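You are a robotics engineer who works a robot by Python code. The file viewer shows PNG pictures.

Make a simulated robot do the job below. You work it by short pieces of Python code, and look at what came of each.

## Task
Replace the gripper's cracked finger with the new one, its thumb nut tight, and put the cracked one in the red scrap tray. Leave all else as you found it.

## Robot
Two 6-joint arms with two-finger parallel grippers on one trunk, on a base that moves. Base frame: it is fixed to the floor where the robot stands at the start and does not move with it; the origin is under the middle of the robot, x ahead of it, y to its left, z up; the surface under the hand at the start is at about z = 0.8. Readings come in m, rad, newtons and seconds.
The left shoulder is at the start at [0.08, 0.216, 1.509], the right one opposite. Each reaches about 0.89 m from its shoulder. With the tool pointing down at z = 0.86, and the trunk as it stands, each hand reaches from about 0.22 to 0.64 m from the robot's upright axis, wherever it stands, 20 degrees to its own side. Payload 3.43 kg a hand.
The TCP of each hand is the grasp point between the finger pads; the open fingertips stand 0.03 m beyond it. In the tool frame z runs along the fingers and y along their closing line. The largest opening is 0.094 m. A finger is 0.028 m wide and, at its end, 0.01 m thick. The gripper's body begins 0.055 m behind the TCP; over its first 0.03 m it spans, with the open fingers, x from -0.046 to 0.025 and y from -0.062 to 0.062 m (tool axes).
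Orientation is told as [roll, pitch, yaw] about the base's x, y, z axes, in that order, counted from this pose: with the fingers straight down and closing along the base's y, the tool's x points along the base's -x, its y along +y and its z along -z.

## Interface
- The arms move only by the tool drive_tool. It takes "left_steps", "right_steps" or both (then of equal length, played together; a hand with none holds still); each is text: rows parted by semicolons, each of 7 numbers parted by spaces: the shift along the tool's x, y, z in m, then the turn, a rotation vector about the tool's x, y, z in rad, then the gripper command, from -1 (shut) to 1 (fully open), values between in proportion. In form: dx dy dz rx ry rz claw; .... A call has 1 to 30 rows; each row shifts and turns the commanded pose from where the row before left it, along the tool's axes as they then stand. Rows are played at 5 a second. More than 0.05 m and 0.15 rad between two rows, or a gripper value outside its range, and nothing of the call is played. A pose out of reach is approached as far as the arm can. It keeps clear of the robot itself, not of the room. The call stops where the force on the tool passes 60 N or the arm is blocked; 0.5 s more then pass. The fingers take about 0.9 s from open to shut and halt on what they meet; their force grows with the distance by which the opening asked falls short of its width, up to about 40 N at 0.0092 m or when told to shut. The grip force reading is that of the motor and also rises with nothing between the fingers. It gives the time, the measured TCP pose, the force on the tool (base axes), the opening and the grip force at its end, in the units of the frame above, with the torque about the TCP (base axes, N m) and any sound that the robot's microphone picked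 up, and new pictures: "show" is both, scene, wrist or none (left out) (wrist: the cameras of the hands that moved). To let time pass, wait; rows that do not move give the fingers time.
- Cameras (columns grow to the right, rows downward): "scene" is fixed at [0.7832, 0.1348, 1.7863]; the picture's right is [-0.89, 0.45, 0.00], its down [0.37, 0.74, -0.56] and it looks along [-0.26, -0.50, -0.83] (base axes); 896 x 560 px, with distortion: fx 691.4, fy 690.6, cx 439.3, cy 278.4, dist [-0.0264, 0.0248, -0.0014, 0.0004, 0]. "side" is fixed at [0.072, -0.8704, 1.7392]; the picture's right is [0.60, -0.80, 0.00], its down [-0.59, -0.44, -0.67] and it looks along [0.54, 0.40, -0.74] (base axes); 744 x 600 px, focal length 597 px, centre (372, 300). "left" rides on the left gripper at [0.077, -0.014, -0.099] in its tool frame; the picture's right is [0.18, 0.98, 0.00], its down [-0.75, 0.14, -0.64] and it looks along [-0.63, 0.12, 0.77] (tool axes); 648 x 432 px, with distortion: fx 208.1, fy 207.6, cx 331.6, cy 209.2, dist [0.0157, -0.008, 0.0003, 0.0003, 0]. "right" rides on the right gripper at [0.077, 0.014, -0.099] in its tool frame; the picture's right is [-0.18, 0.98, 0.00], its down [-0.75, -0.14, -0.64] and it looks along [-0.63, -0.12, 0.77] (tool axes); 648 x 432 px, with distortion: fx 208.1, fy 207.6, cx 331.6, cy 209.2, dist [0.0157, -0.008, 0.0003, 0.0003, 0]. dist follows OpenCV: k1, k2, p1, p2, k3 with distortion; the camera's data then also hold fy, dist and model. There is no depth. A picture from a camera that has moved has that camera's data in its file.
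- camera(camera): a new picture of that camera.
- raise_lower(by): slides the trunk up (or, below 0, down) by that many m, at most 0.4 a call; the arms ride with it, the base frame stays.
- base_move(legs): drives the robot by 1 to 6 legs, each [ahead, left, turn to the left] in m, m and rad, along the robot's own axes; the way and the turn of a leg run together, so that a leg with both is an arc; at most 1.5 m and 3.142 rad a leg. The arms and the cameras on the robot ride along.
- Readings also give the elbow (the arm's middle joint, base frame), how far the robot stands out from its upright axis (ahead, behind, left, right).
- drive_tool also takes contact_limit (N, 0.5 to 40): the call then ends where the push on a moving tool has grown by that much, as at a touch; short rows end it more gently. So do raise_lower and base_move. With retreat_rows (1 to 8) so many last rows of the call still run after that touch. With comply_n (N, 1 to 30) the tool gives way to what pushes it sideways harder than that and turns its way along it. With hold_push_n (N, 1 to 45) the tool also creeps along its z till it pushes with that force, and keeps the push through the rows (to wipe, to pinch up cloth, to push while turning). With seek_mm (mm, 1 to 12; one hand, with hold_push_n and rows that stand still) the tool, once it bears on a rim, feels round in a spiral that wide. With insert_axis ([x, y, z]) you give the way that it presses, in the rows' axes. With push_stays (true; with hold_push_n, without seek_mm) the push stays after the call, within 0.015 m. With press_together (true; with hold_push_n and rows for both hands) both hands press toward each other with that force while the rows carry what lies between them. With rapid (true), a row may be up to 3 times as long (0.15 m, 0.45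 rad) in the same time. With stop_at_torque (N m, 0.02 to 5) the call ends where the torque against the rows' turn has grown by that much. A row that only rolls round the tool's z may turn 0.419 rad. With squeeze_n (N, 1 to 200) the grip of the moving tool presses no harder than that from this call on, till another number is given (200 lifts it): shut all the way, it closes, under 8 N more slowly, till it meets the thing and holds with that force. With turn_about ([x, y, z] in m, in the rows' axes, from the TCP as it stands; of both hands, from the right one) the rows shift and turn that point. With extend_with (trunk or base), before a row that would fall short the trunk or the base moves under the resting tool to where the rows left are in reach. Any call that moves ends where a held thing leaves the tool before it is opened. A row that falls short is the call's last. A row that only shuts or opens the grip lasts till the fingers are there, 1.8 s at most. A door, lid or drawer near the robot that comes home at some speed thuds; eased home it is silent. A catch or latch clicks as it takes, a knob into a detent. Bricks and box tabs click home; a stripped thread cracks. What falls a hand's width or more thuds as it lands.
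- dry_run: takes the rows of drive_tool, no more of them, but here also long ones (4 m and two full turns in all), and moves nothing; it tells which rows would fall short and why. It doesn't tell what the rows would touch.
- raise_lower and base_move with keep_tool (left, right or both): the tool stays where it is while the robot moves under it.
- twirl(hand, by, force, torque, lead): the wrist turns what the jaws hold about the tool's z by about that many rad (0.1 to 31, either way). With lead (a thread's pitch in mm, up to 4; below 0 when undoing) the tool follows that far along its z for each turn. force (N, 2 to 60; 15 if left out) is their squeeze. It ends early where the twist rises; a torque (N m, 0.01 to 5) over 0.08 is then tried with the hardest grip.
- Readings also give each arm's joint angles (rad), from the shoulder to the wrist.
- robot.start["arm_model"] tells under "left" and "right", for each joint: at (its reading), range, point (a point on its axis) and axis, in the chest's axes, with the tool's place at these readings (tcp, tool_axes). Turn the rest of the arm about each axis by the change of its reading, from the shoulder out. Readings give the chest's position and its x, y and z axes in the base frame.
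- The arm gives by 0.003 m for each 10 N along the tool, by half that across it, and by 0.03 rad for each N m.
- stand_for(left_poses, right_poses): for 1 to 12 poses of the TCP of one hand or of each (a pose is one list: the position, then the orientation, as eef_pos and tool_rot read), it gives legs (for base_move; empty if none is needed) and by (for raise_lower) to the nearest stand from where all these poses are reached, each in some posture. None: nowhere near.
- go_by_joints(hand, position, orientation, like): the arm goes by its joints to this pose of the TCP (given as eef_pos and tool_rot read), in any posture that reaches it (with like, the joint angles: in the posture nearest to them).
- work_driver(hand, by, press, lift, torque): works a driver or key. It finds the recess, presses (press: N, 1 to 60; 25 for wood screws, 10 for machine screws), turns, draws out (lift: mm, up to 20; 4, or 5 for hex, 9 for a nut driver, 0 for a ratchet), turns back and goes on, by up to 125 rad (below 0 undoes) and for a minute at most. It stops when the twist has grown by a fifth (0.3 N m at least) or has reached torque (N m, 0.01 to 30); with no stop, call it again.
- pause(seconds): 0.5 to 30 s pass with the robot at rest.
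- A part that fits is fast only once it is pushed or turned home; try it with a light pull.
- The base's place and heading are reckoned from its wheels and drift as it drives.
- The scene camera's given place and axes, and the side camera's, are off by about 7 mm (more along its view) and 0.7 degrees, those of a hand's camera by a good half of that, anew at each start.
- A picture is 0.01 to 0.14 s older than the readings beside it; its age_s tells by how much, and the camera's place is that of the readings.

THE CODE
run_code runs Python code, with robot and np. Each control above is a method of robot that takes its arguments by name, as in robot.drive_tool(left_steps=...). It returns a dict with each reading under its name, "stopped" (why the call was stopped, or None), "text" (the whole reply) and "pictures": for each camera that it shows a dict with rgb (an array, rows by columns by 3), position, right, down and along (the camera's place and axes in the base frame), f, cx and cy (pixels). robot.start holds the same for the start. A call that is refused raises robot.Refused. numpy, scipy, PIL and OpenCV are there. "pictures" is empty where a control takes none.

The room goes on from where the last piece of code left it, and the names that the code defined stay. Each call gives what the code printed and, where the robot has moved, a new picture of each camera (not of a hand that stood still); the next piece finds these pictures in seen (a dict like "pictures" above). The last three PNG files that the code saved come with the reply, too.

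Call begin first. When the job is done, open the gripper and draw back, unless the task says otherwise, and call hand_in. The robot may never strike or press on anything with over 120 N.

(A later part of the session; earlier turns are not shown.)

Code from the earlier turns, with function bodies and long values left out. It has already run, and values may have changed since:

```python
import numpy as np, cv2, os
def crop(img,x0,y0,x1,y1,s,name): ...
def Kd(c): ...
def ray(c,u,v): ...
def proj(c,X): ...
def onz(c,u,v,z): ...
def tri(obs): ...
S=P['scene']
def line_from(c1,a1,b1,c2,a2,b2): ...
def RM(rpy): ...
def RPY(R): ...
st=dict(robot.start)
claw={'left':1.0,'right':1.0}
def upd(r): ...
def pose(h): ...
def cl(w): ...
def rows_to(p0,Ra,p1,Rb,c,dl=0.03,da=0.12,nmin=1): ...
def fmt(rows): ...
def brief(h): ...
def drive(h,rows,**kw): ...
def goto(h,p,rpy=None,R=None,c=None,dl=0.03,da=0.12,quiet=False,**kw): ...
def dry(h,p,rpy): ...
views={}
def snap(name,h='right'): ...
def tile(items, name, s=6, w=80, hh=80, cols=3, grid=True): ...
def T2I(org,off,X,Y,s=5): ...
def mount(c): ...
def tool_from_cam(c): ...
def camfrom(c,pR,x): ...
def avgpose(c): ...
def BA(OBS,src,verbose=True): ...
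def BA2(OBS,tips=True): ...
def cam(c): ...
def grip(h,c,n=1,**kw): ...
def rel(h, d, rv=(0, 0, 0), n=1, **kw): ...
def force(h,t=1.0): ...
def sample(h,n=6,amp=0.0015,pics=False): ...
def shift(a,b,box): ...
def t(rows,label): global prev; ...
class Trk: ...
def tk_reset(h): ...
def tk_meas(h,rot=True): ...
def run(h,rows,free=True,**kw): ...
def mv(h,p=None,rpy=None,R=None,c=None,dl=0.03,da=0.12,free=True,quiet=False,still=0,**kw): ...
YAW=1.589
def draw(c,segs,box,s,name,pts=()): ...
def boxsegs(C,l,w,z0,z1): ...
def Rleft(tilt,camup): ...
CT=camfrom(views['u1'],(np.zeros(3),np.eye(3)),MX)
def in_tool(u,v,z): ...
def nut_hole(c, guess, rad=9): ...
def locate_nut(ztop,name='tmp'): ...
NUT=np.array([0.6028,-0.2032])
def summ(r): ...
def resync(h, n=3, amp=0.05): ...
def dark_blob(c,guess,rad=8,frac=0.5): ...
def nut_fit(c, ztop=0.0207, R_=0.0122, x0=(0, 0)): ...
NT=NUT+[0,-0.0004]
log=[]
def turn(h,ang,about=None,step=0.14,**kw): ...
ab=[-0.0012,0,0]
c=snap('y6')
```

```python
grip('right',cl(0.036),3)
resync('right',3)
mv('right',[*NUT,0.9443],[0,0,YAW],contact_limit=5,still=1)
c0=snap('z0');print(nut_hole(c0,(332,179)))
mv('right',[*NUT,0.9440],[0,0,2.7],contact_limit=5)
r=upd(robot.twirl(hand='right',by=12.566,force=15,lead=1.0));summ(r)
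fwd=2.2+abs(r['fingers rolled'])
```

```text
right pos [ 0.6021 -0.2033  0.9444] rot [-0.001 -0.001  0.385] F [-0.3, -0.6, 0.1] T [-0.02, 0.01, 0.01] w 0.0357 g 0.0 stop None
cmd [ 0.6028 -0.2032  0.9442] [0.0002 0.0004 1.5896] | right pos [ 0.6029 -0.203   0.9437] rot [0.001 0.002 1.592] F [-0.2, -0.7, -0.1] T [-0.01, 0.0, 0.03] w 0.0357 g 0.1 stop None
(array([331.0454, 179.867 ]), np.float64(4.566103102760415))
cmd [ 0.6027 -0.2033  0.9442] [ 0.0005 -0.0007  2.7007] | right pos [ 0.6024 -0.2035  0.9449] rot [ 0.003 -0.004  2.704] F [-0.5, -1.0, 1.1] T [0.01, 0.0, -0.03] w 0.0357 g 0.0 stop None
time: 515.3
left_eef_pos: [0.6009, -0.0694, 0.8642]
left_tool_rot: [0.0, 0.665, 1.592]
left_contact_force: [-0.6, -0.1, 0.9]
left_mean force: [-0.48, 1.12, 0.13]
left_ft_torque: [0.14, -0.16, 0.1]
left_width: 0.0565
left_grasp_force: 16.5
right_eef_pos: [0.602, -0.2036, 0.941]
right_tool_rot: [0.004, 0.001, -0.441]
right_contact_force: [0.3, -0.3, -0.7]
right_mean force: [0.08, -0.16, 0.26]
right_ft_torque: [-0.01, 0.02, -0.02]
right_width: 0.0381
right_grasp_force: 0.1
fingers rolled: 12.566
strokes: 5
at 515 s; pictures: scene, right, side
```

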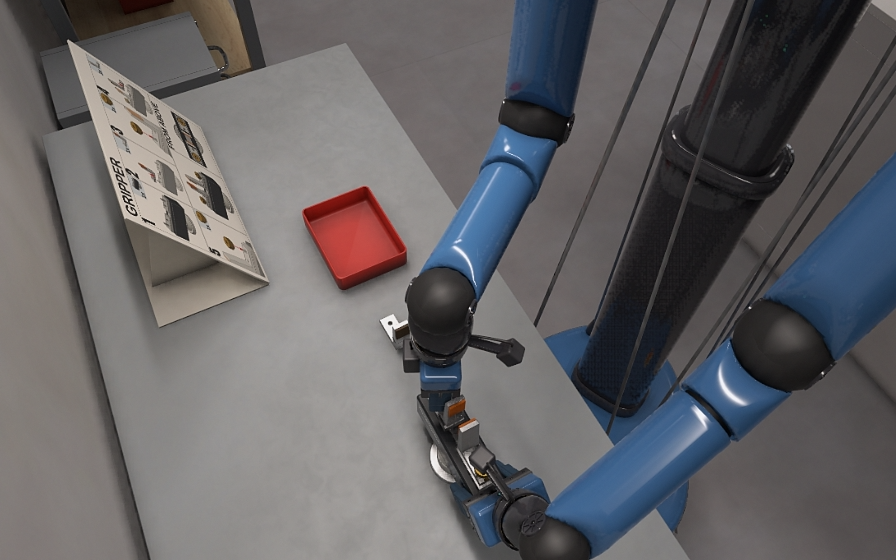

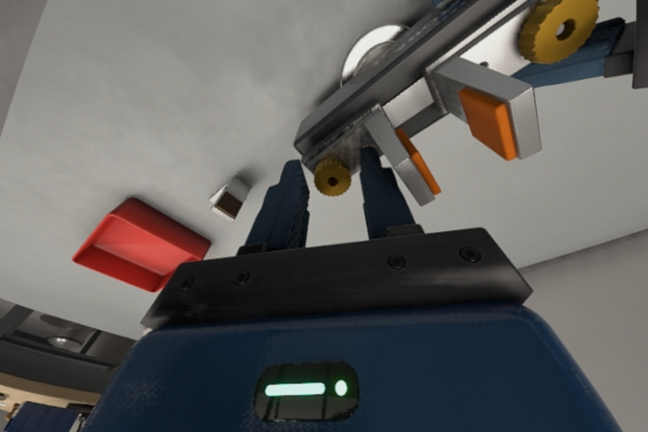

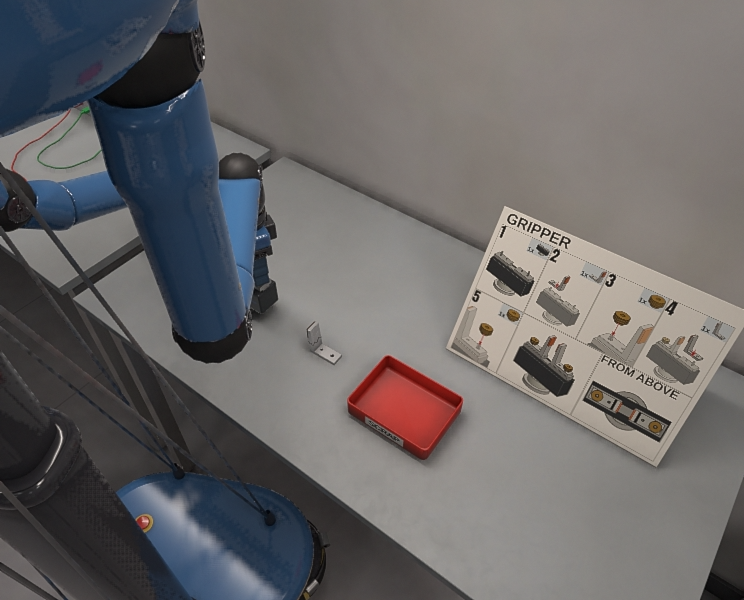

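```python
print(st['right_width'])
if st['right_width']>0.03:
    resync('right',3)
    mv('right',[*NUT,0.942],[0,0,YAW],contact_limit=5,still=1)
    c1=snap('z1');print(nut_hole(c1,(332,179)))
    tile([(c0,(332,165)),(c1,(332,165)),(views['w1'],(332,165)),(views['w0'],(332,165))],'a.png',s=6,w=100,hh=110,cols=2)
```

```text
0.0381
cmd [ 0.6027 -0.2034  0.942 ] [-0.0006 -0.0006  1.5898] | right pos [ 0.6022 -0.2044  0.9421] rot [-0.003 -0.003  1.593] F [0.0, 0.3, -0.3] T [0.0, -0.02, -0.03] w 0.0365 g 0.1 stop None
(array([330.7142, 180.0954]), np.float64(4.574808740984069))
at 522 s; pictures: scene, right, side, a.png
```

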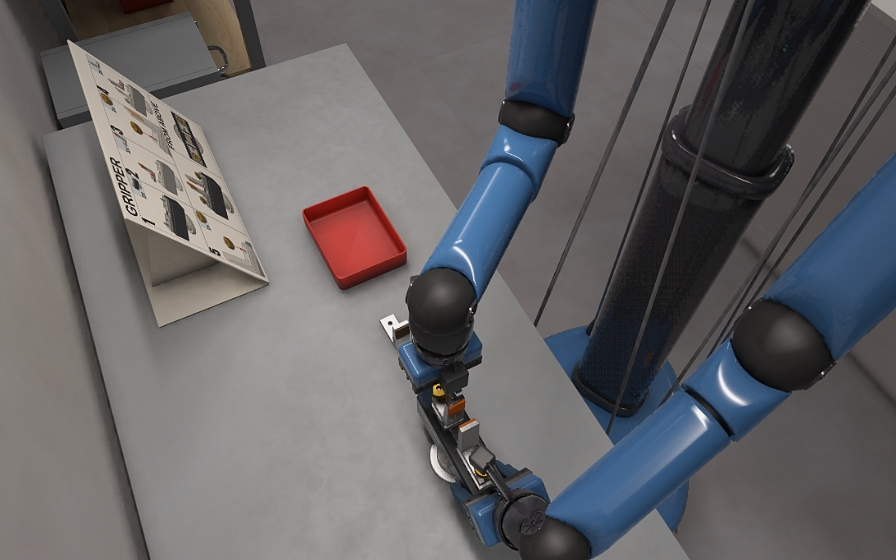

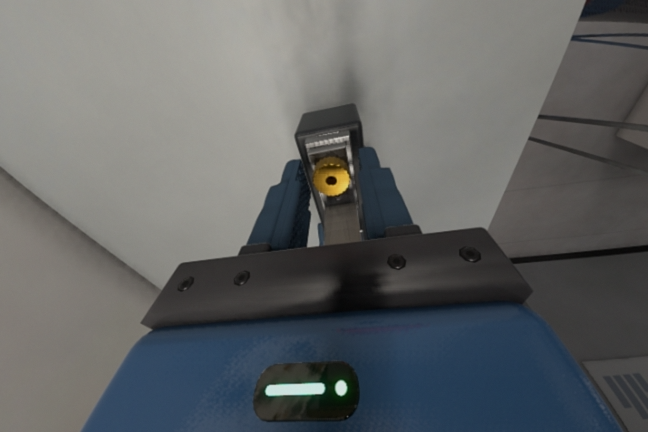

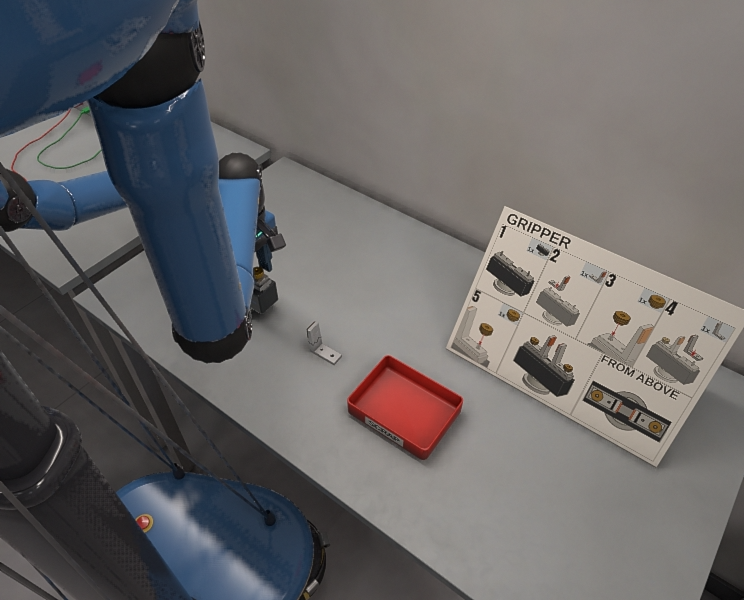

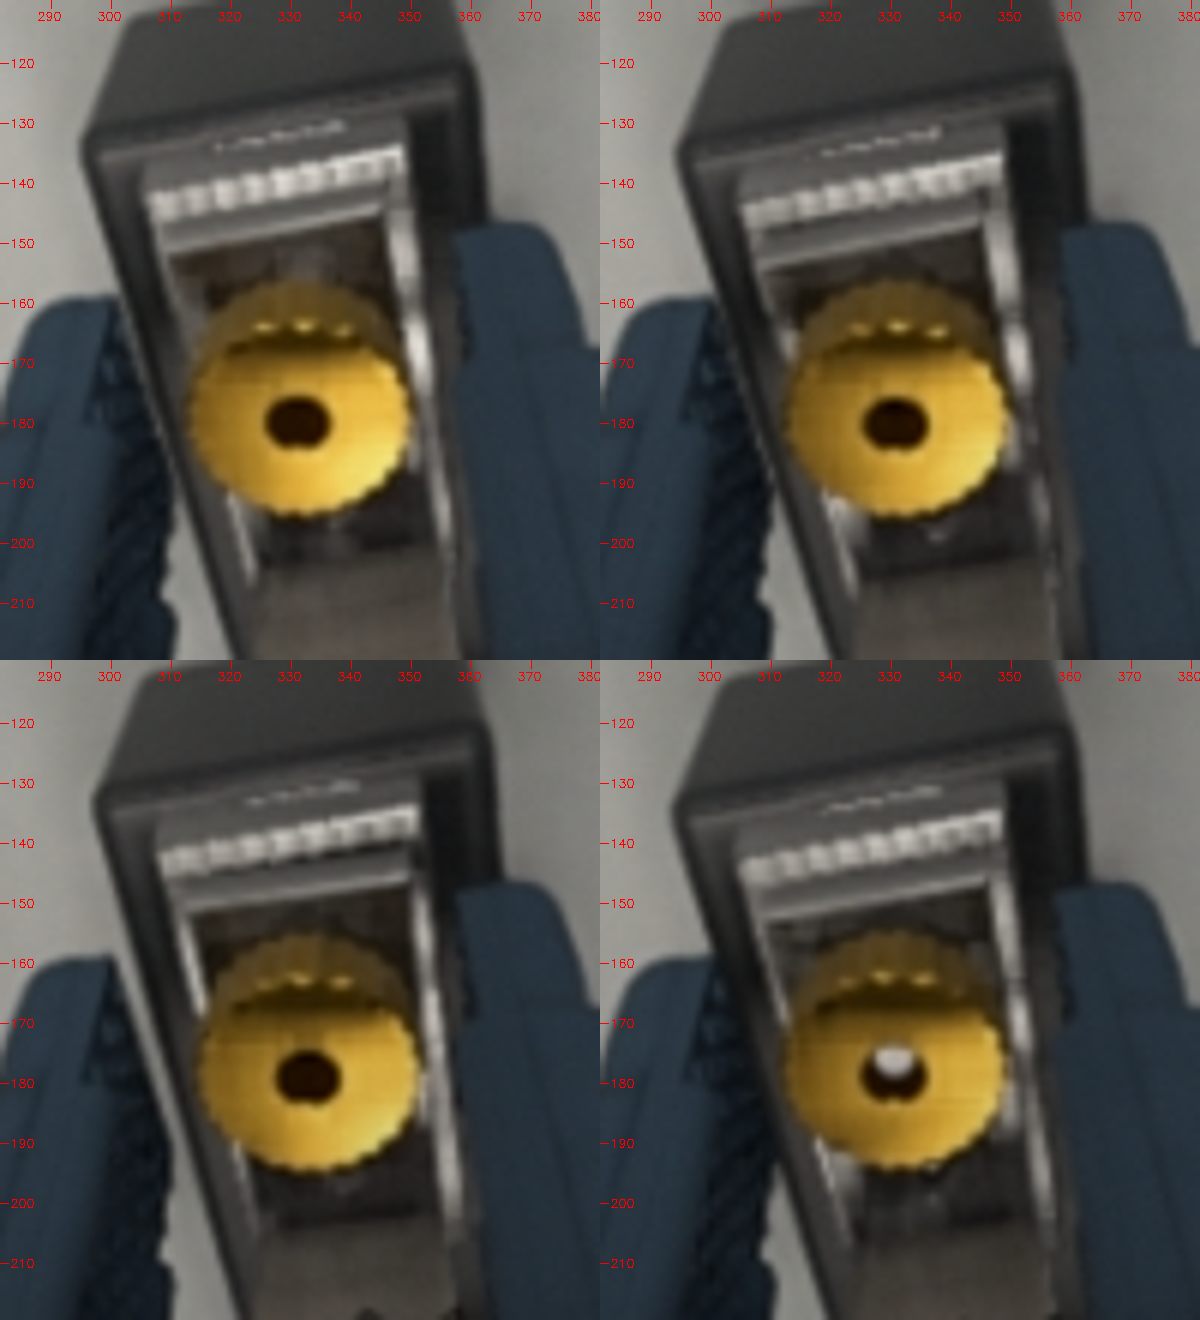

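```python
zc=0.9419;done=False
for k in range(10):
    mv('right',[*NUT,zc],[0,0,2.6],c=cl(0.034),da=0.14,quiet=True)
    claw['right']=-1;drive('right',[[0,0,0,0,0,0,-1]]*2,squeeze_n=15)
    n=15;a=2.1;dz=a/6.283*0.001
    r=run('right',[[0,0,dz/n,0,0,a/n,-1]]*n+[[0,0,0,0,0,0,-1]]*2,free=False,stop_at_torque=0.09)
    y=pose('right');ang=2.6-st['right_tool_rot'][2];fwd+=ang;zc=max(0.9398,zc-ang/6.283*0.001)
    print(k,'turns %.2f'%(fwd/6.283),end=' ');brief('right')
    if r['stopped']: break
    claw['right']=cl(0.034);drive('right',[[0,0,0,0,0,0,claw['right']]]*2)
print(force('right'))
c=snap('z2')
tile([(c,(332,165))],'a.png',s=6,w=100,hh=110,cols=1)
```

```text
0 turns 2.68 right pos [ 0.6024 -0.2036  0.9406] rot [0.002 0.001 0.499] F [0.3, 0.1, 0.3] T [-0.04, -0.09, -0.04] w 0.0238 g 12.1 stop None
1 turns 3.02 right pos [ 0.603  -0.2037  0.9404] rot [-0.002  0.002  0.494] F [0.8, -1.7, 0.0] T [-0.03, -0.04, 0.02] w 0.0236 g 11.8 stop None
2 turns 3.35 right pos [ 0.6024 -0.2044  0.942 ] rot [-0.001  0.004  0.497] F [-0.1, -0.1, 1.2] T [0.01, -0.07, -0.04] w 0.0237 g 11.7 stop None
3 turns 3.69 right pos [ 0.6027 -0.2048  0.9408] rot [-0.003  0.004  0.495] F [1.1, -1.6, 0.8] T [0.04, 0.03, 0.05] w 0.0236 g 12.1 stop None
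STOP stopped in row 16 (right hand): the torque grew by the amount asked; the commanded pose is now the measured one
4 turns 4.02 right pos [ 0.6021 -0.204   0.9401] rot [-0.005 -0.002  0.541] F [2.2, -1.3, 1.1] T [0.01, 0.01, 0.04] w 0.0234 g 12.0 stop stopped in row 16 (right hand): the torque grew by the amount asked; the commanded pose is now the measured one
(array([0.8, 0.6, 0. ]), array([-0.07,  0.  ,  0.04]))
at 572 s; pictures: scene, right, side, a.png
```

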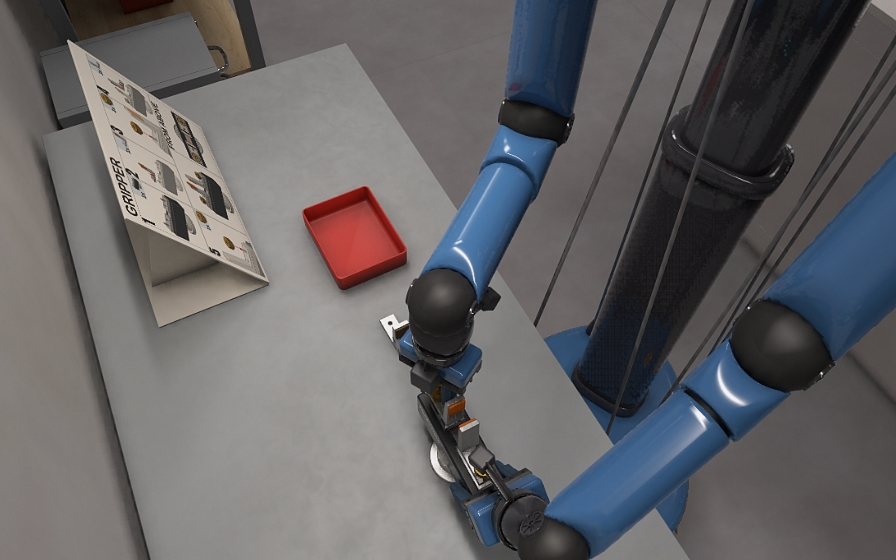

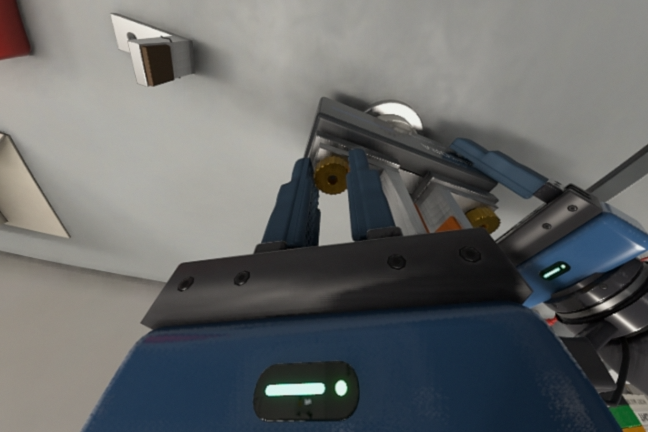

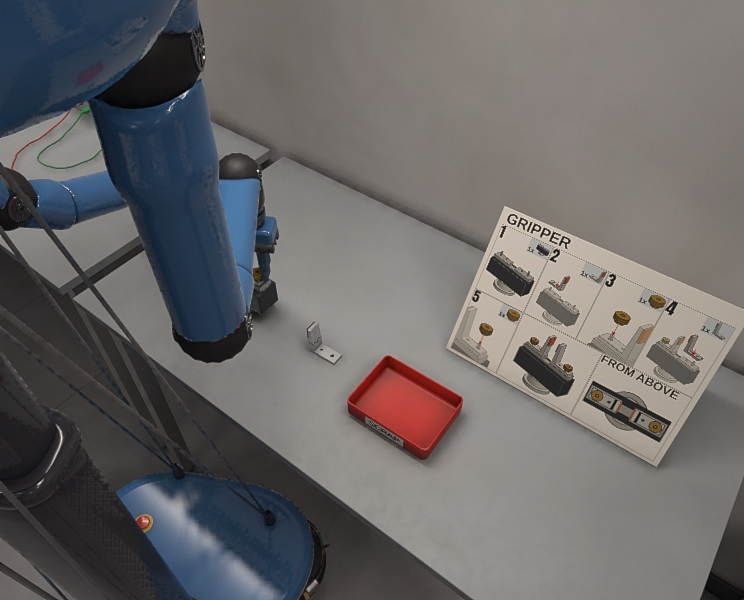

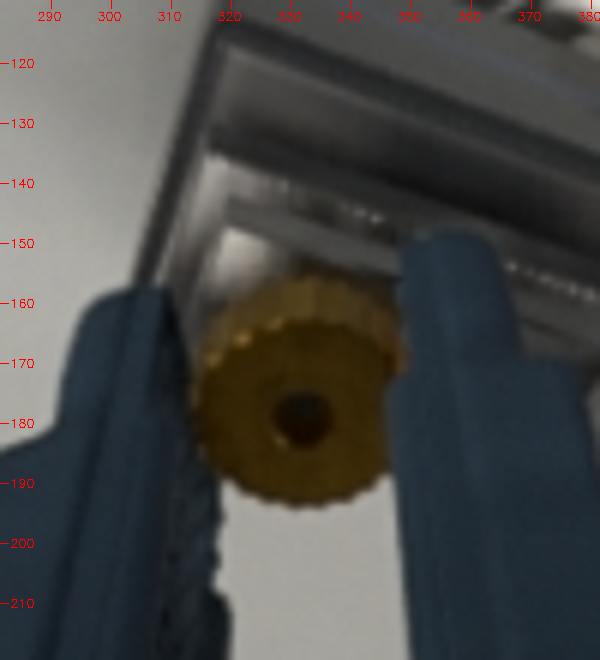

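```python
grip('right',cl(0.034),2)
resync('right',3)
mv('right',[*NUT,0.9398],[0,0,2.2],contact_limit=5,still=1)
T0=np.mean([force('right',1)[1] for i in range(2)],0);print('zero',T0)
grip('right',-1,3,squeeze_n=40)
Sa=robot.camera(camera='scene')['pictures']['scene']
for i in range(30):
    r=run('right',[[0,0,0,0,0,0.03,-1]]+[[0,0,0,0,0,0,-1]]*4,free=False,stop_at_torque=0.35)
    tz=st['right_ft_torque'][2]
    print(i,st['right_tool_rot'],st['right_contact_force'],st['right_ft_torque'],st['right_width'],'L',st['left_ft_torque'],[l for l in r['text'].split('\n') if 'sound' in l.lower() or 'heard' in l.lower()])
    if abs(tz)>0.25 or r['stopped']: break
s=robot.camera(camera='scene')['pictures']['scene'];print(shift(Sa['rgb'],s['rgb'],(425,430,460,490)))
```

```text
right pos [ 0.602  -0.2041  0.9398] rot [-0.003 -0.001  0.549] F [-0.1, 0.6, 0.3] T [-0.02, -0.03, -0.01] w 0.0337 g 0.0 stop None
cmd [ 0.6026 -0.2031  0.9396] [ 0.0002 -0.0002  2.1992] | right pos [ 0.6018 -0.2028  0.9389] rot [ 0.001 -0.001  2.196] F [-0.9, 0.4, 0.0] T [-0.01, -0.03, 0.02] w 0.0337 g 0.1 stop None
zero [ 0.025  0.    -0.01 ]
right pos [ 0.6031 -0.2034  0.9395] rot [0.004 0.    2.203] F [-2.0, -2.6, 0.3] T [-0.08, 0.06, 0.08] w 0.0235 g 40.2 stop None
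0 [0.005, 0.0, 2.17] [-1.2, -2.2, 1.1] [0.03, -0.01, 0.08] 0.0235 L [-0.16, 0.09, 0.04] []
1 [0.002, -0.001, 2.145] [-0.6, -0.5, 1.3] [0.05, -0.04, 0.06] 0.0234 L [-0.04, 0.25, -0.08] []
2 [0.004, -0.001, 2.11] [-0.4, -0.1, 0.2] [0.01, -0.05, 0.05] 0.0234 L [-0.11, 0.05, -0.02] []
3 [0.005, 0.0, 2.079] [-0.5, 0.2, -0.4] [-0.01, 0.07, 0.02] 0.0234 L [0.12, -0.2, 0.15] []
4 [0.004, 0.001, 2.05] [-1.2, -0.9, 1.2] [0.01, -0.03, 0.07] 0.0234 L [0.02, 0.24, -0.14] []
5 [0.005, 0.002, 2.021] [-1.4, -2.8, 0.7] [-0.01, 0.02, 0.07] 0.0234 L [0.03, 0.02, 0.04] []
6 [0.004, 0.004, 1.992] [-1.1, -3.3, 0.8] [0.05, -0.06, 0.06] 0.0234 L [0.01, -0.03, 0.02] []
7 [0.003, 0.004, 1.963] [-1.4, -0.4, 0.2] [0.02, 0.08, 0.09] 0.0234 L [-0.16, -0.01, -0.11] []
8 [0.003, 0.004, 1.931] [-1.5, -2.0, 0.6] [-0.02, 0.04, 0.0] 0.0234 L [0.05, -0.19, 0.18] []
9 [-0.001, 0.0, 1.905] [-0.6, -0.6, 0.7] [0.04, -0.04, 0.07] 0.0233 L [-0.11, -0.12, 0.09] []
10 [-0.001, 0.0, 1.871] [-1.9, -3.3, 4.3] [0.01, -0.06, 0.07] 0.0233 L [-0.03, 0.11, 0.02] []
11 [-0.001, 0.002, 1.839] [-1.0, -1.6, 4.3] [0.0, -0.02, 0.13] 0.0233 L [-0.09, 0.22, -0.19] []
12 [-0.005, 0.001, 1.816] [-0.9, -0.2, 0.8] [-0.05, -0.01, 0.05] 0.0233 L [0.06, -0.02, 0.0] []
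13 [-0.004, 0.001, 1.782] [0.4, -0.2, 1.1] [0.02, -0.04, 0.06] 0.0233 L [-0.09, -0.11, 0.03] []
14 [-0.004, 0.003, 1.75] [-0.2, 0.2, 0.6] [-0.03, -0.01, 0.12] 0.0233 L [0.1, -0.15, 0.08] []
15 [-0.003, 0.003, 1.725] [-0.1, -1.3, 0.5] [-0.02, -0.02, 0.06] 0.0233 L [-0.09, -0.08, 0.08] []
16 [-0.001, 0.005, 1.694] [-1.8, -0.4, 1.1] [-0.02, -0.03, 0.17] 0.0233 L [0.02, 0.28, -0.18] []
17 [-0.002, 0.005, 1.659] [0.4, -0.2, 1.1] [-0.04, 0.09, 0.03] 0.0233 L [0.08, -0.2, 0.1] []
18 [-0.006, 0.006, 1.633] [-0.9, -1.4, 1.5] [-0.05, -0.06, 0.15] 0.0233 L [0.04, 0.23, -0.14] []
19 [0.0, 0.002, 1.601] [-0.9, -0.8, 0.5] [0.04, -0.01, 0.1] 0.0233 L [-0.11, 0.15, -0.17] []
20 [0.0, 0.0, 1.568] [-0.9, -0.6, 1.0] [-0.03, 0.04, 0.04] 0.0233 L [0.1, -0.23, 0.09] []
21 [0.0, 0.004, 1.545] [-1.0, -1.2, 4.6] [0.04, 0.01, 0.1] 0.0233 L [-0.11, 0.07, -0.06] []
22 [0.0, 0.004, 1.511] [-1.1, -0.6, 4.2] [-0.1, 0.0, 0.09] 0.0233 L [0.2, 0.06, 0.0] []
23 [-0.002, 0.006, 1.481] [-0.2, -0.9, 0.7] [0.01, -0.03, 0.1] 0.0233 L [-0.15, 0.16, -0.23] []
24 [-0.002, 0.005, 1.453] [-0.2, -0.7, 0.4] [-0.02, 0.05, 0.11] 0.0233 L [0.11, -0.16, 0.06] []
25 [-0.001, 0.005, 1.42] [-0.6, -1.1, 0.8] [-0.01, -0.04, 0.17] 0.0233 L [-0.07, 0.2, -0.28] []
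26 [-0.003, 0.005, 1.388] [0.1, -0.6, -0.1] [0.0, 0.04, 0.11] 0.0233 L [0.02, -0.25, 0.06] []
27 [-0.002, 0.002, 1.361] [-0.2, -1.8, 1.3] [-0.02, 0.0, 0.07] 0.0233 L [0.07, 0.05, -0.09] []
28 [-0.002, 0.002, 1.336] [-0.6, -0.3, 1.5] [0.01, -0.09, 0.16] 0.0233 L [-0.16, 0.13, -0.19] []
29 [-0.002, 0.003, 1.304] [-2.9, 0.6, 1.3] [-0.01, -0.04, 0.13] 0.0233 L [-0.09, 0.21, 0.0] []
[0.2415 0.1977]
at 615 s; pictures: scene, right, side
```

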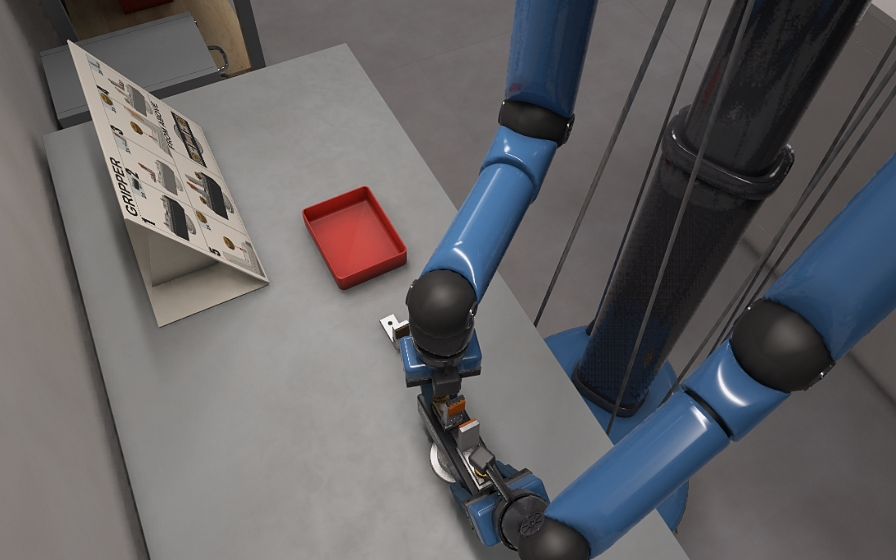

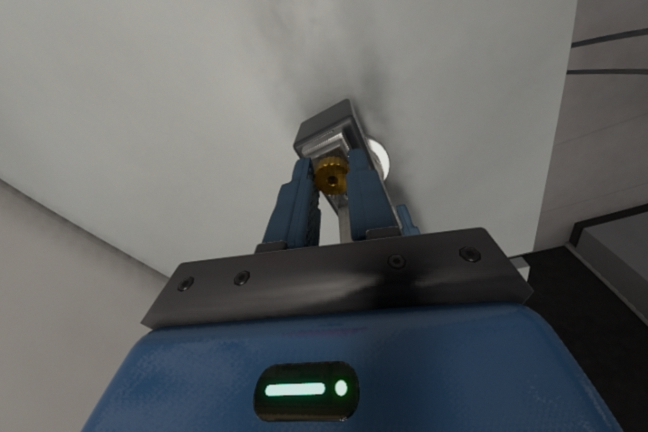

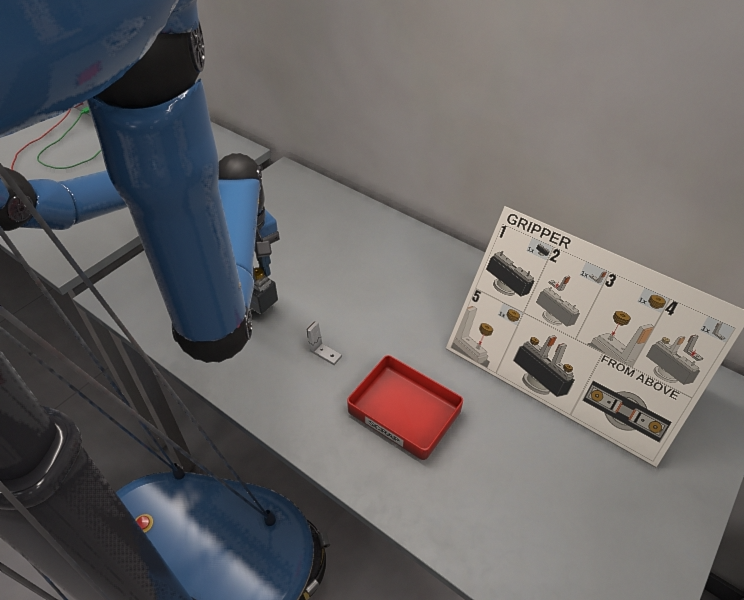

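```python
fwd+=0.9
def tz_mean(n=4):
    return np.mean([force('right',0.5)[1][2] for i in range(n)])
for i in range(9):
    r=run('right',[[0,0,0,0,0,0.03,-1]]*3+[[0,0,0,0,0,0,-1]]*2,free=False,stop_at_torque=0.3)
    t1=st['right_ft_torque'][2];fwd+=0.09
    tz=tz_mean(3)
    print(i,st['right_tool_rot'],st['right_contact_force'],t1,round(tz,3),st['right_width'],[l for l in r['text'].split('\n') if 'sound' in l.lower() or 'heard' in l.lower()])
    if tz>0.24 or r['stopped']: break
print(fwd/6.283)
```

```text
0 [-0.001, 0.003, 1.213] [-3.8, 0.5, 0.3] 0.16 0.113 0.0233 []
1 [-0.003, 0.004, 1.124] [-0.3, -0.2, 0.4] 0.14 0.063 0.0233 []
2 [-0.001, 0.0, 1.032] [-0.2, -0.3, 1.8] 0.04 0.07 0.0233 []
3 [-0.003, 0.0, 0.941] [0.1, -0.6, 1.0] 0.16 0.07 0.0233 []
4 [0.001, 0.003, 0.854] [-0.7, -0.2, 1.4] 0.14 0.11 0.0233 []
5 [-0.001, 0.0, 0.764] [-0.1, -0.4, 0.8] 0.17 0.11 0.0233 []
6 [0.001, 0.001, 0.671] [0.4, -0.7, 1.0] 0.18 0.11 0.0233 []
7 [0.0, 0.005, 0.582] [-0.7, 0.1, 0.4] 0.17 0.107 0.0233 []
8 [0.0, 0.008, 0.493] [0.4, -2.6, 0.8] 0.15 0.097 0.0231 []
4.289352220276937
at 644 s; pictures: scene, right, side
```

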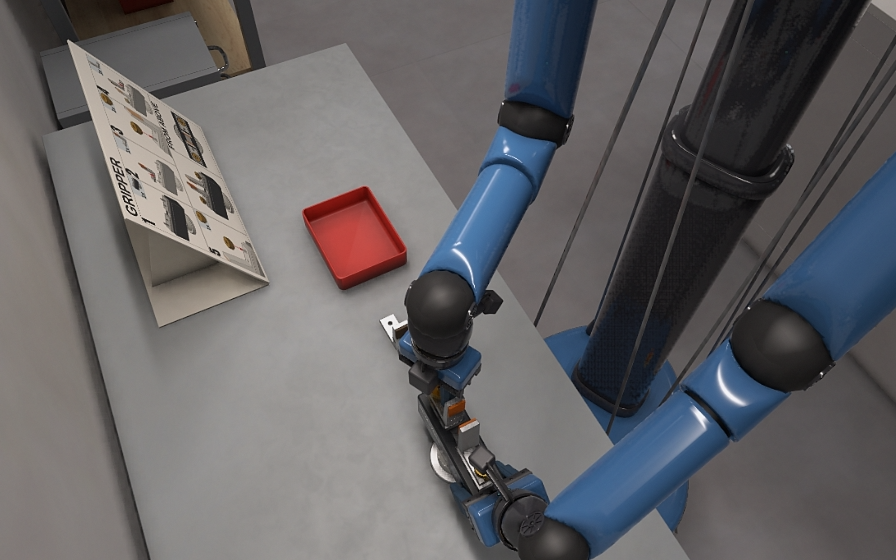

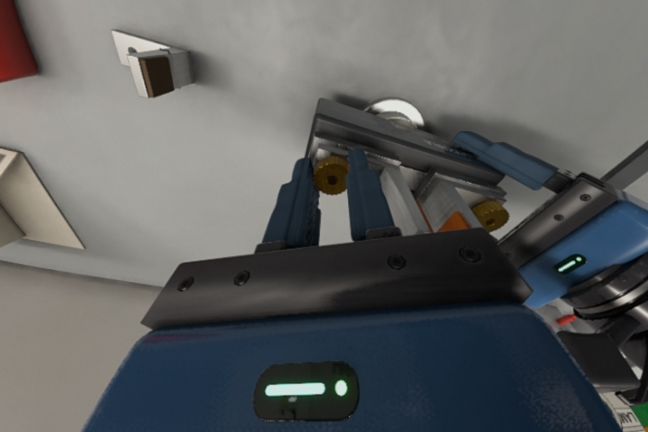

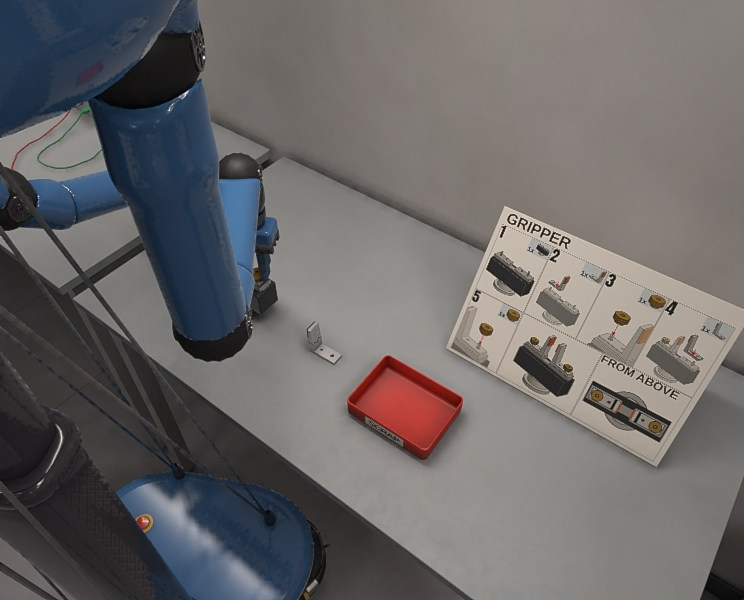

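```python
from scipy.ndimage import map_coordinates
def knurl(c,zt=0.0207,show=False):
    a=c['rgb'].astype(np.float32);g=a[...,0]-a[...,2]*0.9
    uv,_=nut_hole(c,(332,179));ctr=in_tool(*uv,zt)[:2]
    th=np.linspace(np.pi-1.1,np.pi+1.1,160);rr=np.linspace(0.0105,0.014,24)
    TT,RR=np.meshgrid(th,rr);Pp=np.c_[(ctr[0]+RR*np.cos(TT)).ravel(),(ctr[1]+RR*np.sin(TT)).ravel(),np.full(TT.size,zt)]
    q=proj(CT,Pp);im=map_coordinates(g,[q[:,1],q[:,0]],order=3).reshape(TT.shape)
    s=im.sum(0)/np.maximum(im[:4].mean(0),5);s=s-np.polyval(np.polyfit(th-np.pi,s,5),th-np.pi);w=np.hanning(len(th))
    return {N:(s*w*np.exp(-1j*N*th)).sum()/w.sum() for N in range(18,40)}
for n in ('g1','g2','g3','w0','z0','z1'):
    k=knurl(views[n]);N=max(k,key=lambda N:abs(k[N]));print(n,N,abs(k[N]),np.angle(k[N]))
grip('right',cl(0.034),2)
mv('right',[*NUT,0.9398],[0,0,1.75],contact_limit=5,still=1)
c=snap('k0');ks=[c]
grip('right',-1,3,squeeze_n=40)
ks.append(snap('k1'))
for i in range(6):
    r=run('right',[[0,0,0,0,0,0.045,-1]]+[[0,0,0,0,0,0,-1]]*1,free=False,stop_at_torque=0.3)
    t1=st['right_ft_torque'][2];ks.append(snap('k%d'%(i+2)));print(st['right_tool_rot'][2],t1,r['stopped'])
for c in ks:
    k=knurl(c);N=max(k,key=lambda N:abs(k[N]));print(N,round(abs(k[N]),3),[round(np.angle(k[n]),2) for n in (24,28,30)],RPY(c['pose'][1])[2])
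tile([(c,(332,177)) for c in ks],'a.png',s=8,w=46,hh=50,cols=4)
```

```text
g1 25 0.16835770573612874 3.0796190215693753
g2 25 0.13206828245787744 2.9108248418973166
g3 25 0.15746537107492883 2.525290167484149
w0 24 0.17363582185238766 0.14482394624572417
z0 25 0.16150121245315516 0.8918292149892219
z1 25 0.12707404852187235 1.3777622856475387
right pos [ 0.6032 -0.2024  0.9391] rot [-0.001 -0.001  0.485] F [0.2, -0.4, 0.1] T [0.01, 0.01, 0.01] w 0.0341 g 0.0 stop None
cmd [ 0.6029 -0.203   0.9398] [-0.      0.0004  1.7504] | right pos [ 0.6031 -0.2022  0.9397] rot [0.    0.002 1.752] F [0.4, 0.5, -0.6] T [0.04, -0.01, 0.0] w 0.0341 g 0.1 stop None
right pos [ 0.6029 -0.2033  0.9398] rot [0.002 0.002 1.752] F [-1.8, -0.1, 0.0] T [-0.09, 0.04, 0.0] w 0.0234 g 39.3 stop None
1.712 0.11 None
1.661 0.04 None
1.62 0.14 None
1.576 0.22 None
1.538 0.33 None
1.494 0.36 None
27 0.127 [np.float64(1.36), np.float64(2.01), np.float64(2.12)] 1.752
25 0.174 [np.float64(2.21), np.float64(2.01), np.float64(2.01)] 1.752
25 0.165 [np.float64(2.98), np.float64(3.06), np.float64(-3.1)] 1.712
25 0.142 [np.float64(-2.04), np.float64(-1.99), np.float64(-1.26)] 1.6609999999999998
25 0.168 [np.float64(-1.23), np.float64(-1.2), np.float64(-2.0)] 1.62
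25 0.144 [np.float64(0.06), np.float64(-0.02), np.float64(-0.27)] 1.576
26 0.167 [np.float64(0.68), np.float64(0.67), np.float64(0.87)] 1.5380000000000003
26 0.167 [np.float64(0.93), np.float64(1.16), np.float64(1.16)] 1.4940000000000002
at 653 s; pictures: scene, right, side, a.png
```

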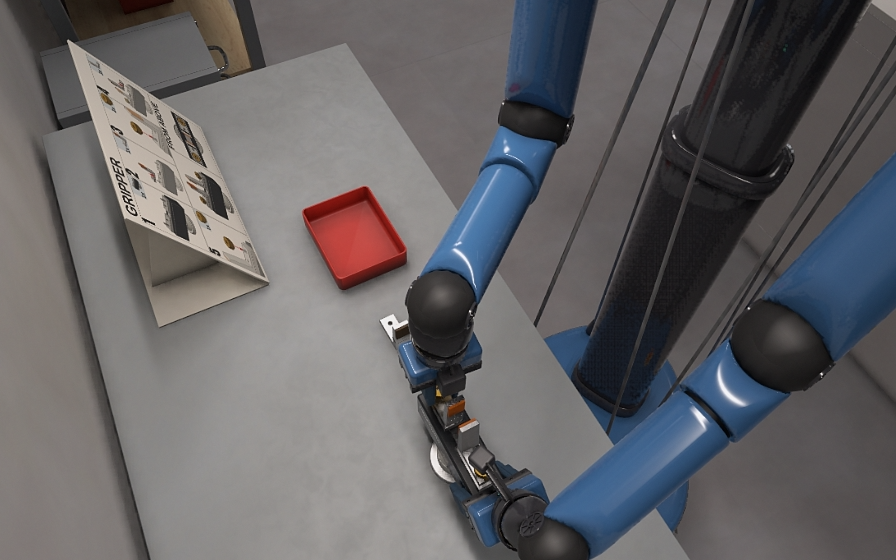

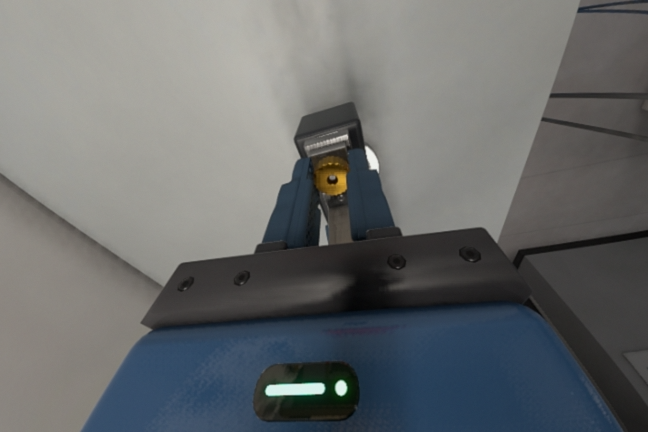

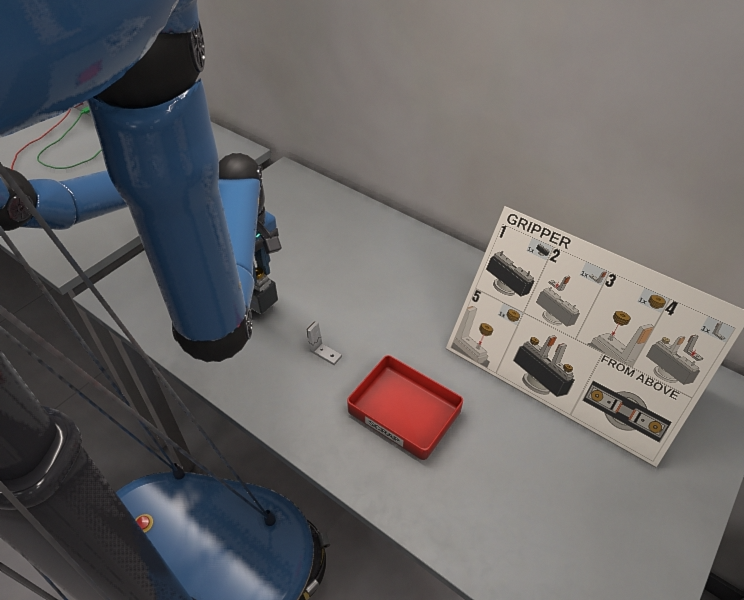

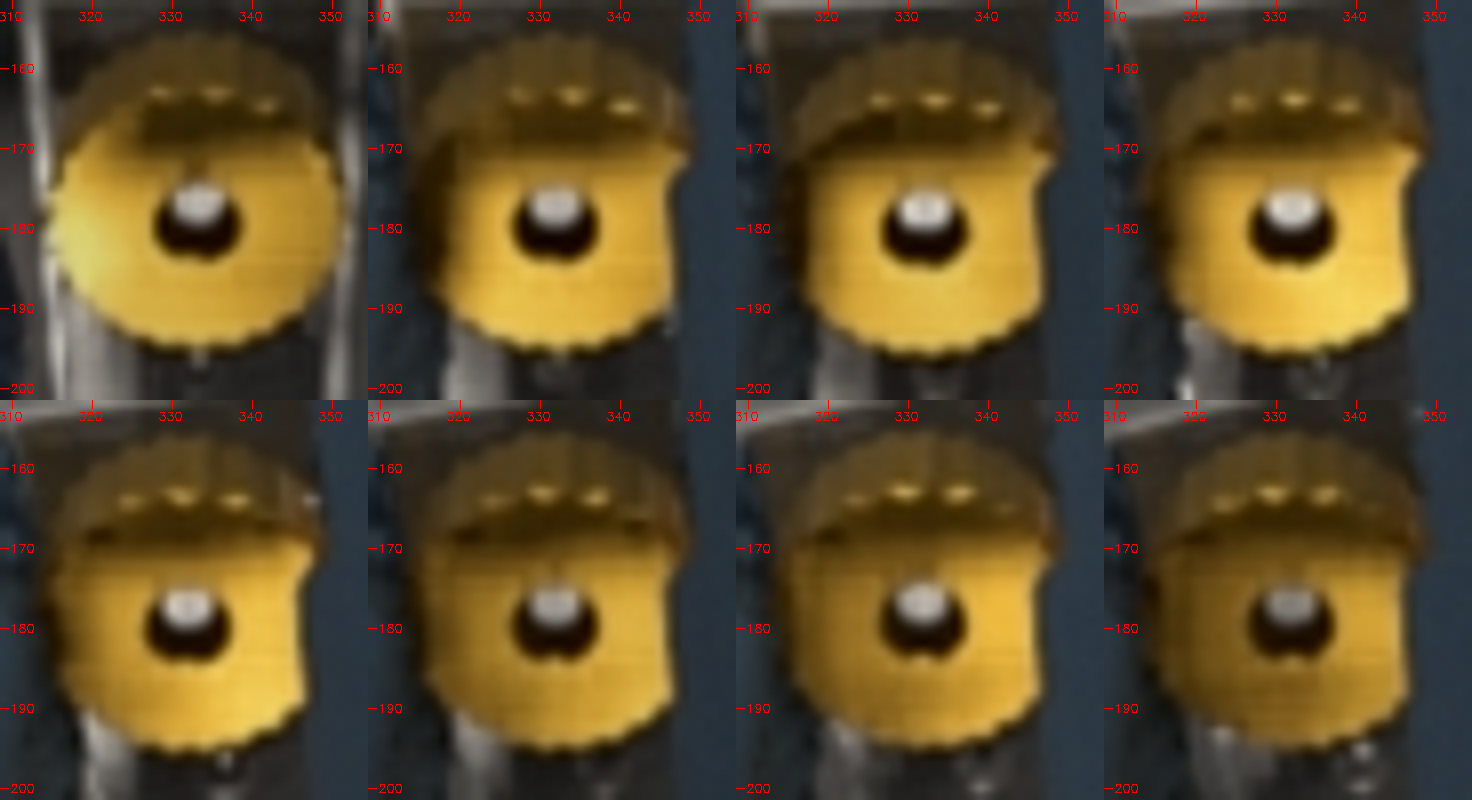

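```python
def abs_phase(n=3):
    out=[]
    for y in (1.6,1.55,1.5)[:n]:
        mv('right',[*NUT,0.9398],[0,0,y],quiet=True,still=2)
        c=snap('tmp');k=knurl(c)[24];yy=RPY(avgpose(c)[1])[2]
        out.append(np.exp(1j*(np.angle(k)+24*yy)))
    return np.angle(np.mean(out)),abs(np.mean(out))
for n in ('k0','k1','k2','k3','k4','k5','k6','k7'):
    c=views[n];print(n,round(np.angle(knurl(c)[24]*np.exp(24j*RPY(avgpose(c)[1])[2])),2),end='; ')
grip('right',cl(0.034),2)
ph0=abs_phase();print('phase',ph0)
mv('right',[*NUT,0.9398],[0,0,2.0],quiet=True,still=1)
grip('right',-1,3,squeeze_n=40)
r=run('right',[[0,0,0,0,0,0.06,-1]]*14,free=False,stop_at_torque=0.4);brief('right');summ(r)
grip('right',cl(0.034),2)
resync('right',3)
ph1=abs_phase();print('phase',ph1,'moved rad (mod 0.26)',np.angle(np.exp(1j*(ph1[0]-ph0[0])))/24)
```

```text
k0 -0.58; k1 0.26; k2 0.07; k3 0.14; k4 -0.08; k5 0.19; k6 -0.14; k7 -0.92; right pos [ 0.6034 -0.2027  0.9397] rot [0.002 0.    1.478] F [0.2, -0.5, 0.7] T [0.02, 0.01, 0.02] w 0.0347 g 0.0 stop None
phase (np.float64(-1.1008285827228066), np.float64(0.9977396273926967))
right pos [ 0.6023 -0.203   0.9392] rot [-0.001  0.002  1.999] F [-0.2, -1.1, 0.6] T [-0.05, 0.1, 0.0] w 0.0233 g 39.8 stop None
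STOP stopped in row 8 (right hand): the torque grew by the amount asked; the commanded pose is now the measured one
right pos [ 0.6024 -0.2033  0.9391] rot [-0.002 -0.002  1.656] F [-1.0, -0.2, 0.6] T [-0.02, 0.01, -0.11] w 0.0233 g 39.6 stop stopped in row 8 (right hand): the torque grew by the amount asked; the commanded pose is now the measured one
time: 661.0
left_eef_pos: [0.5993, -0.0691, 0.8635]
left_tool_rot: [-0.001, 0.664, 1.58]
left_contact_force: [0.5, 0.0, 0.5]
left_ft_torque: [-0.04, 0.05, 0.01]
left_width: 0.0565
left_grasp_force: 16.4
right_eef_pos: [0.6024, -0.2033, 0.9391]
right_tool_rot: [-0.002, -0.002, 1.656]
right_contact_force: [-1.0, -0.2, 0.6]
right_ft_torque: [-0.02, 0.01, -0.11]
right_width: 0.0233
right_grasp_force: 39.6
right joints allow a turn about the tool's z of: [3.84, -1.92]
stopped in row 8 (right hand): the torque grew by the amount asked; the commanded pose is now the measured one
right pos [ 0.6022 -0.2031  0.9387] rot [ 0.    -0.001  1.664] F [0.7, 0.9, -0.3] T [0.03, -0.01, 0.0] w 0.0342 g 0.1 stop None
phase (np.float64(-3.0297901502511286), np.float64(0.9978586700920028)) moved rad (mod 0.26) -0.08037339864701341
at 666 s; pictures: scene, right, side
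```

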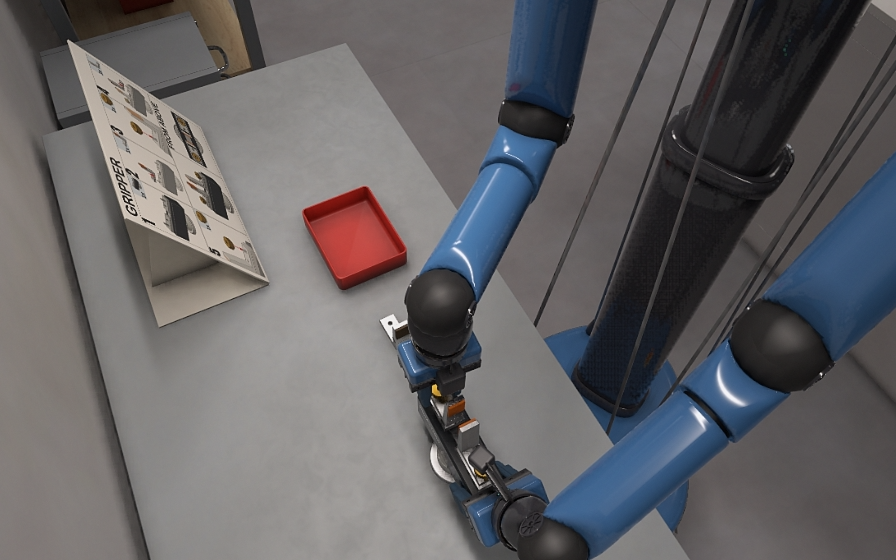

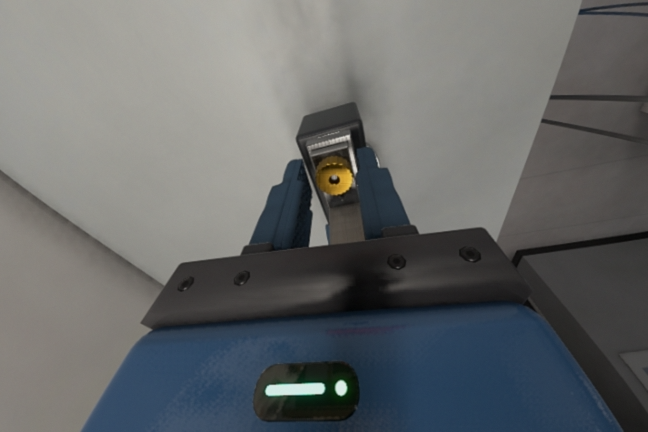

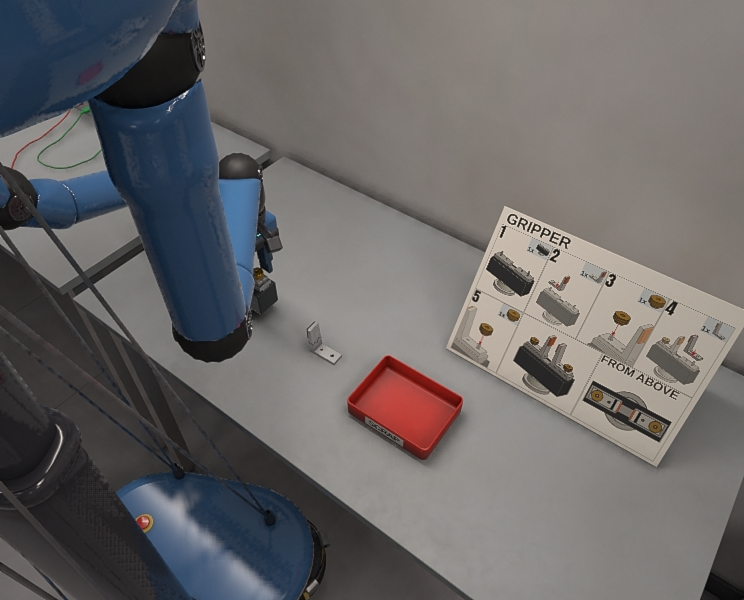

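```python
mv('right',[*NUT,0.9398],[0,0,YAW],quiet=True,still=2)
c=snap('f0')
mv('right',[*NUT,0.975],dl=0.01,contact_limit=4,quiet=True)
mv('right',[0.605,-0.28,0.985],c=cl(0.045),quiet=True)
Sa=robot.camera(camera='scene')['pictures']['scene']
grip('left',cl(0.08),4)
tk_reset('left')
p,R=pose('left')
mv('left',p-R[:,2]*0.11,dl=0.012,contact_limit=4)
Sb=robot.camera(camera='scene')['pictures']['scene']
print(shift(Sa['rgb'],Sb['rgb'],(412,375,470,440)),shift(S['rgb'],Sb['rgb'],(460,450,510,510)))
tile([(views['g1'],(332,165)),(c,(332,165))],'a.png',s=7,w=100,hh=110,cols=2)
tile([(S,(462,445)),(Sb,(462,445))],'b.png',s=6,w=110,hh=145,cols=2)
```

```text
left pos [ 0.5995 -0.0688  0.8632] rot [0.    0.667 1.578] F [0.2, 0.2, -0.1] T [-0.01, -0.02, 0.0] w 0.0793 g 0.0 stop None
cmd [ 0.6    -0.001   0.9497] [-0.      0.667   1.5785] | left pos [ 0.6009 -0.0012  0.9498] rot [0.    0.667 1.579] F [-0.7, 0.1, -0.2] T [0.0, 0.01, -0.01] w 0.0793 g 0.0 stop None
[0.0047 0.009 ] [-0.3863  0.1755]
at 675 s; pictures: scene, right, left, side, a.png, b.png
```

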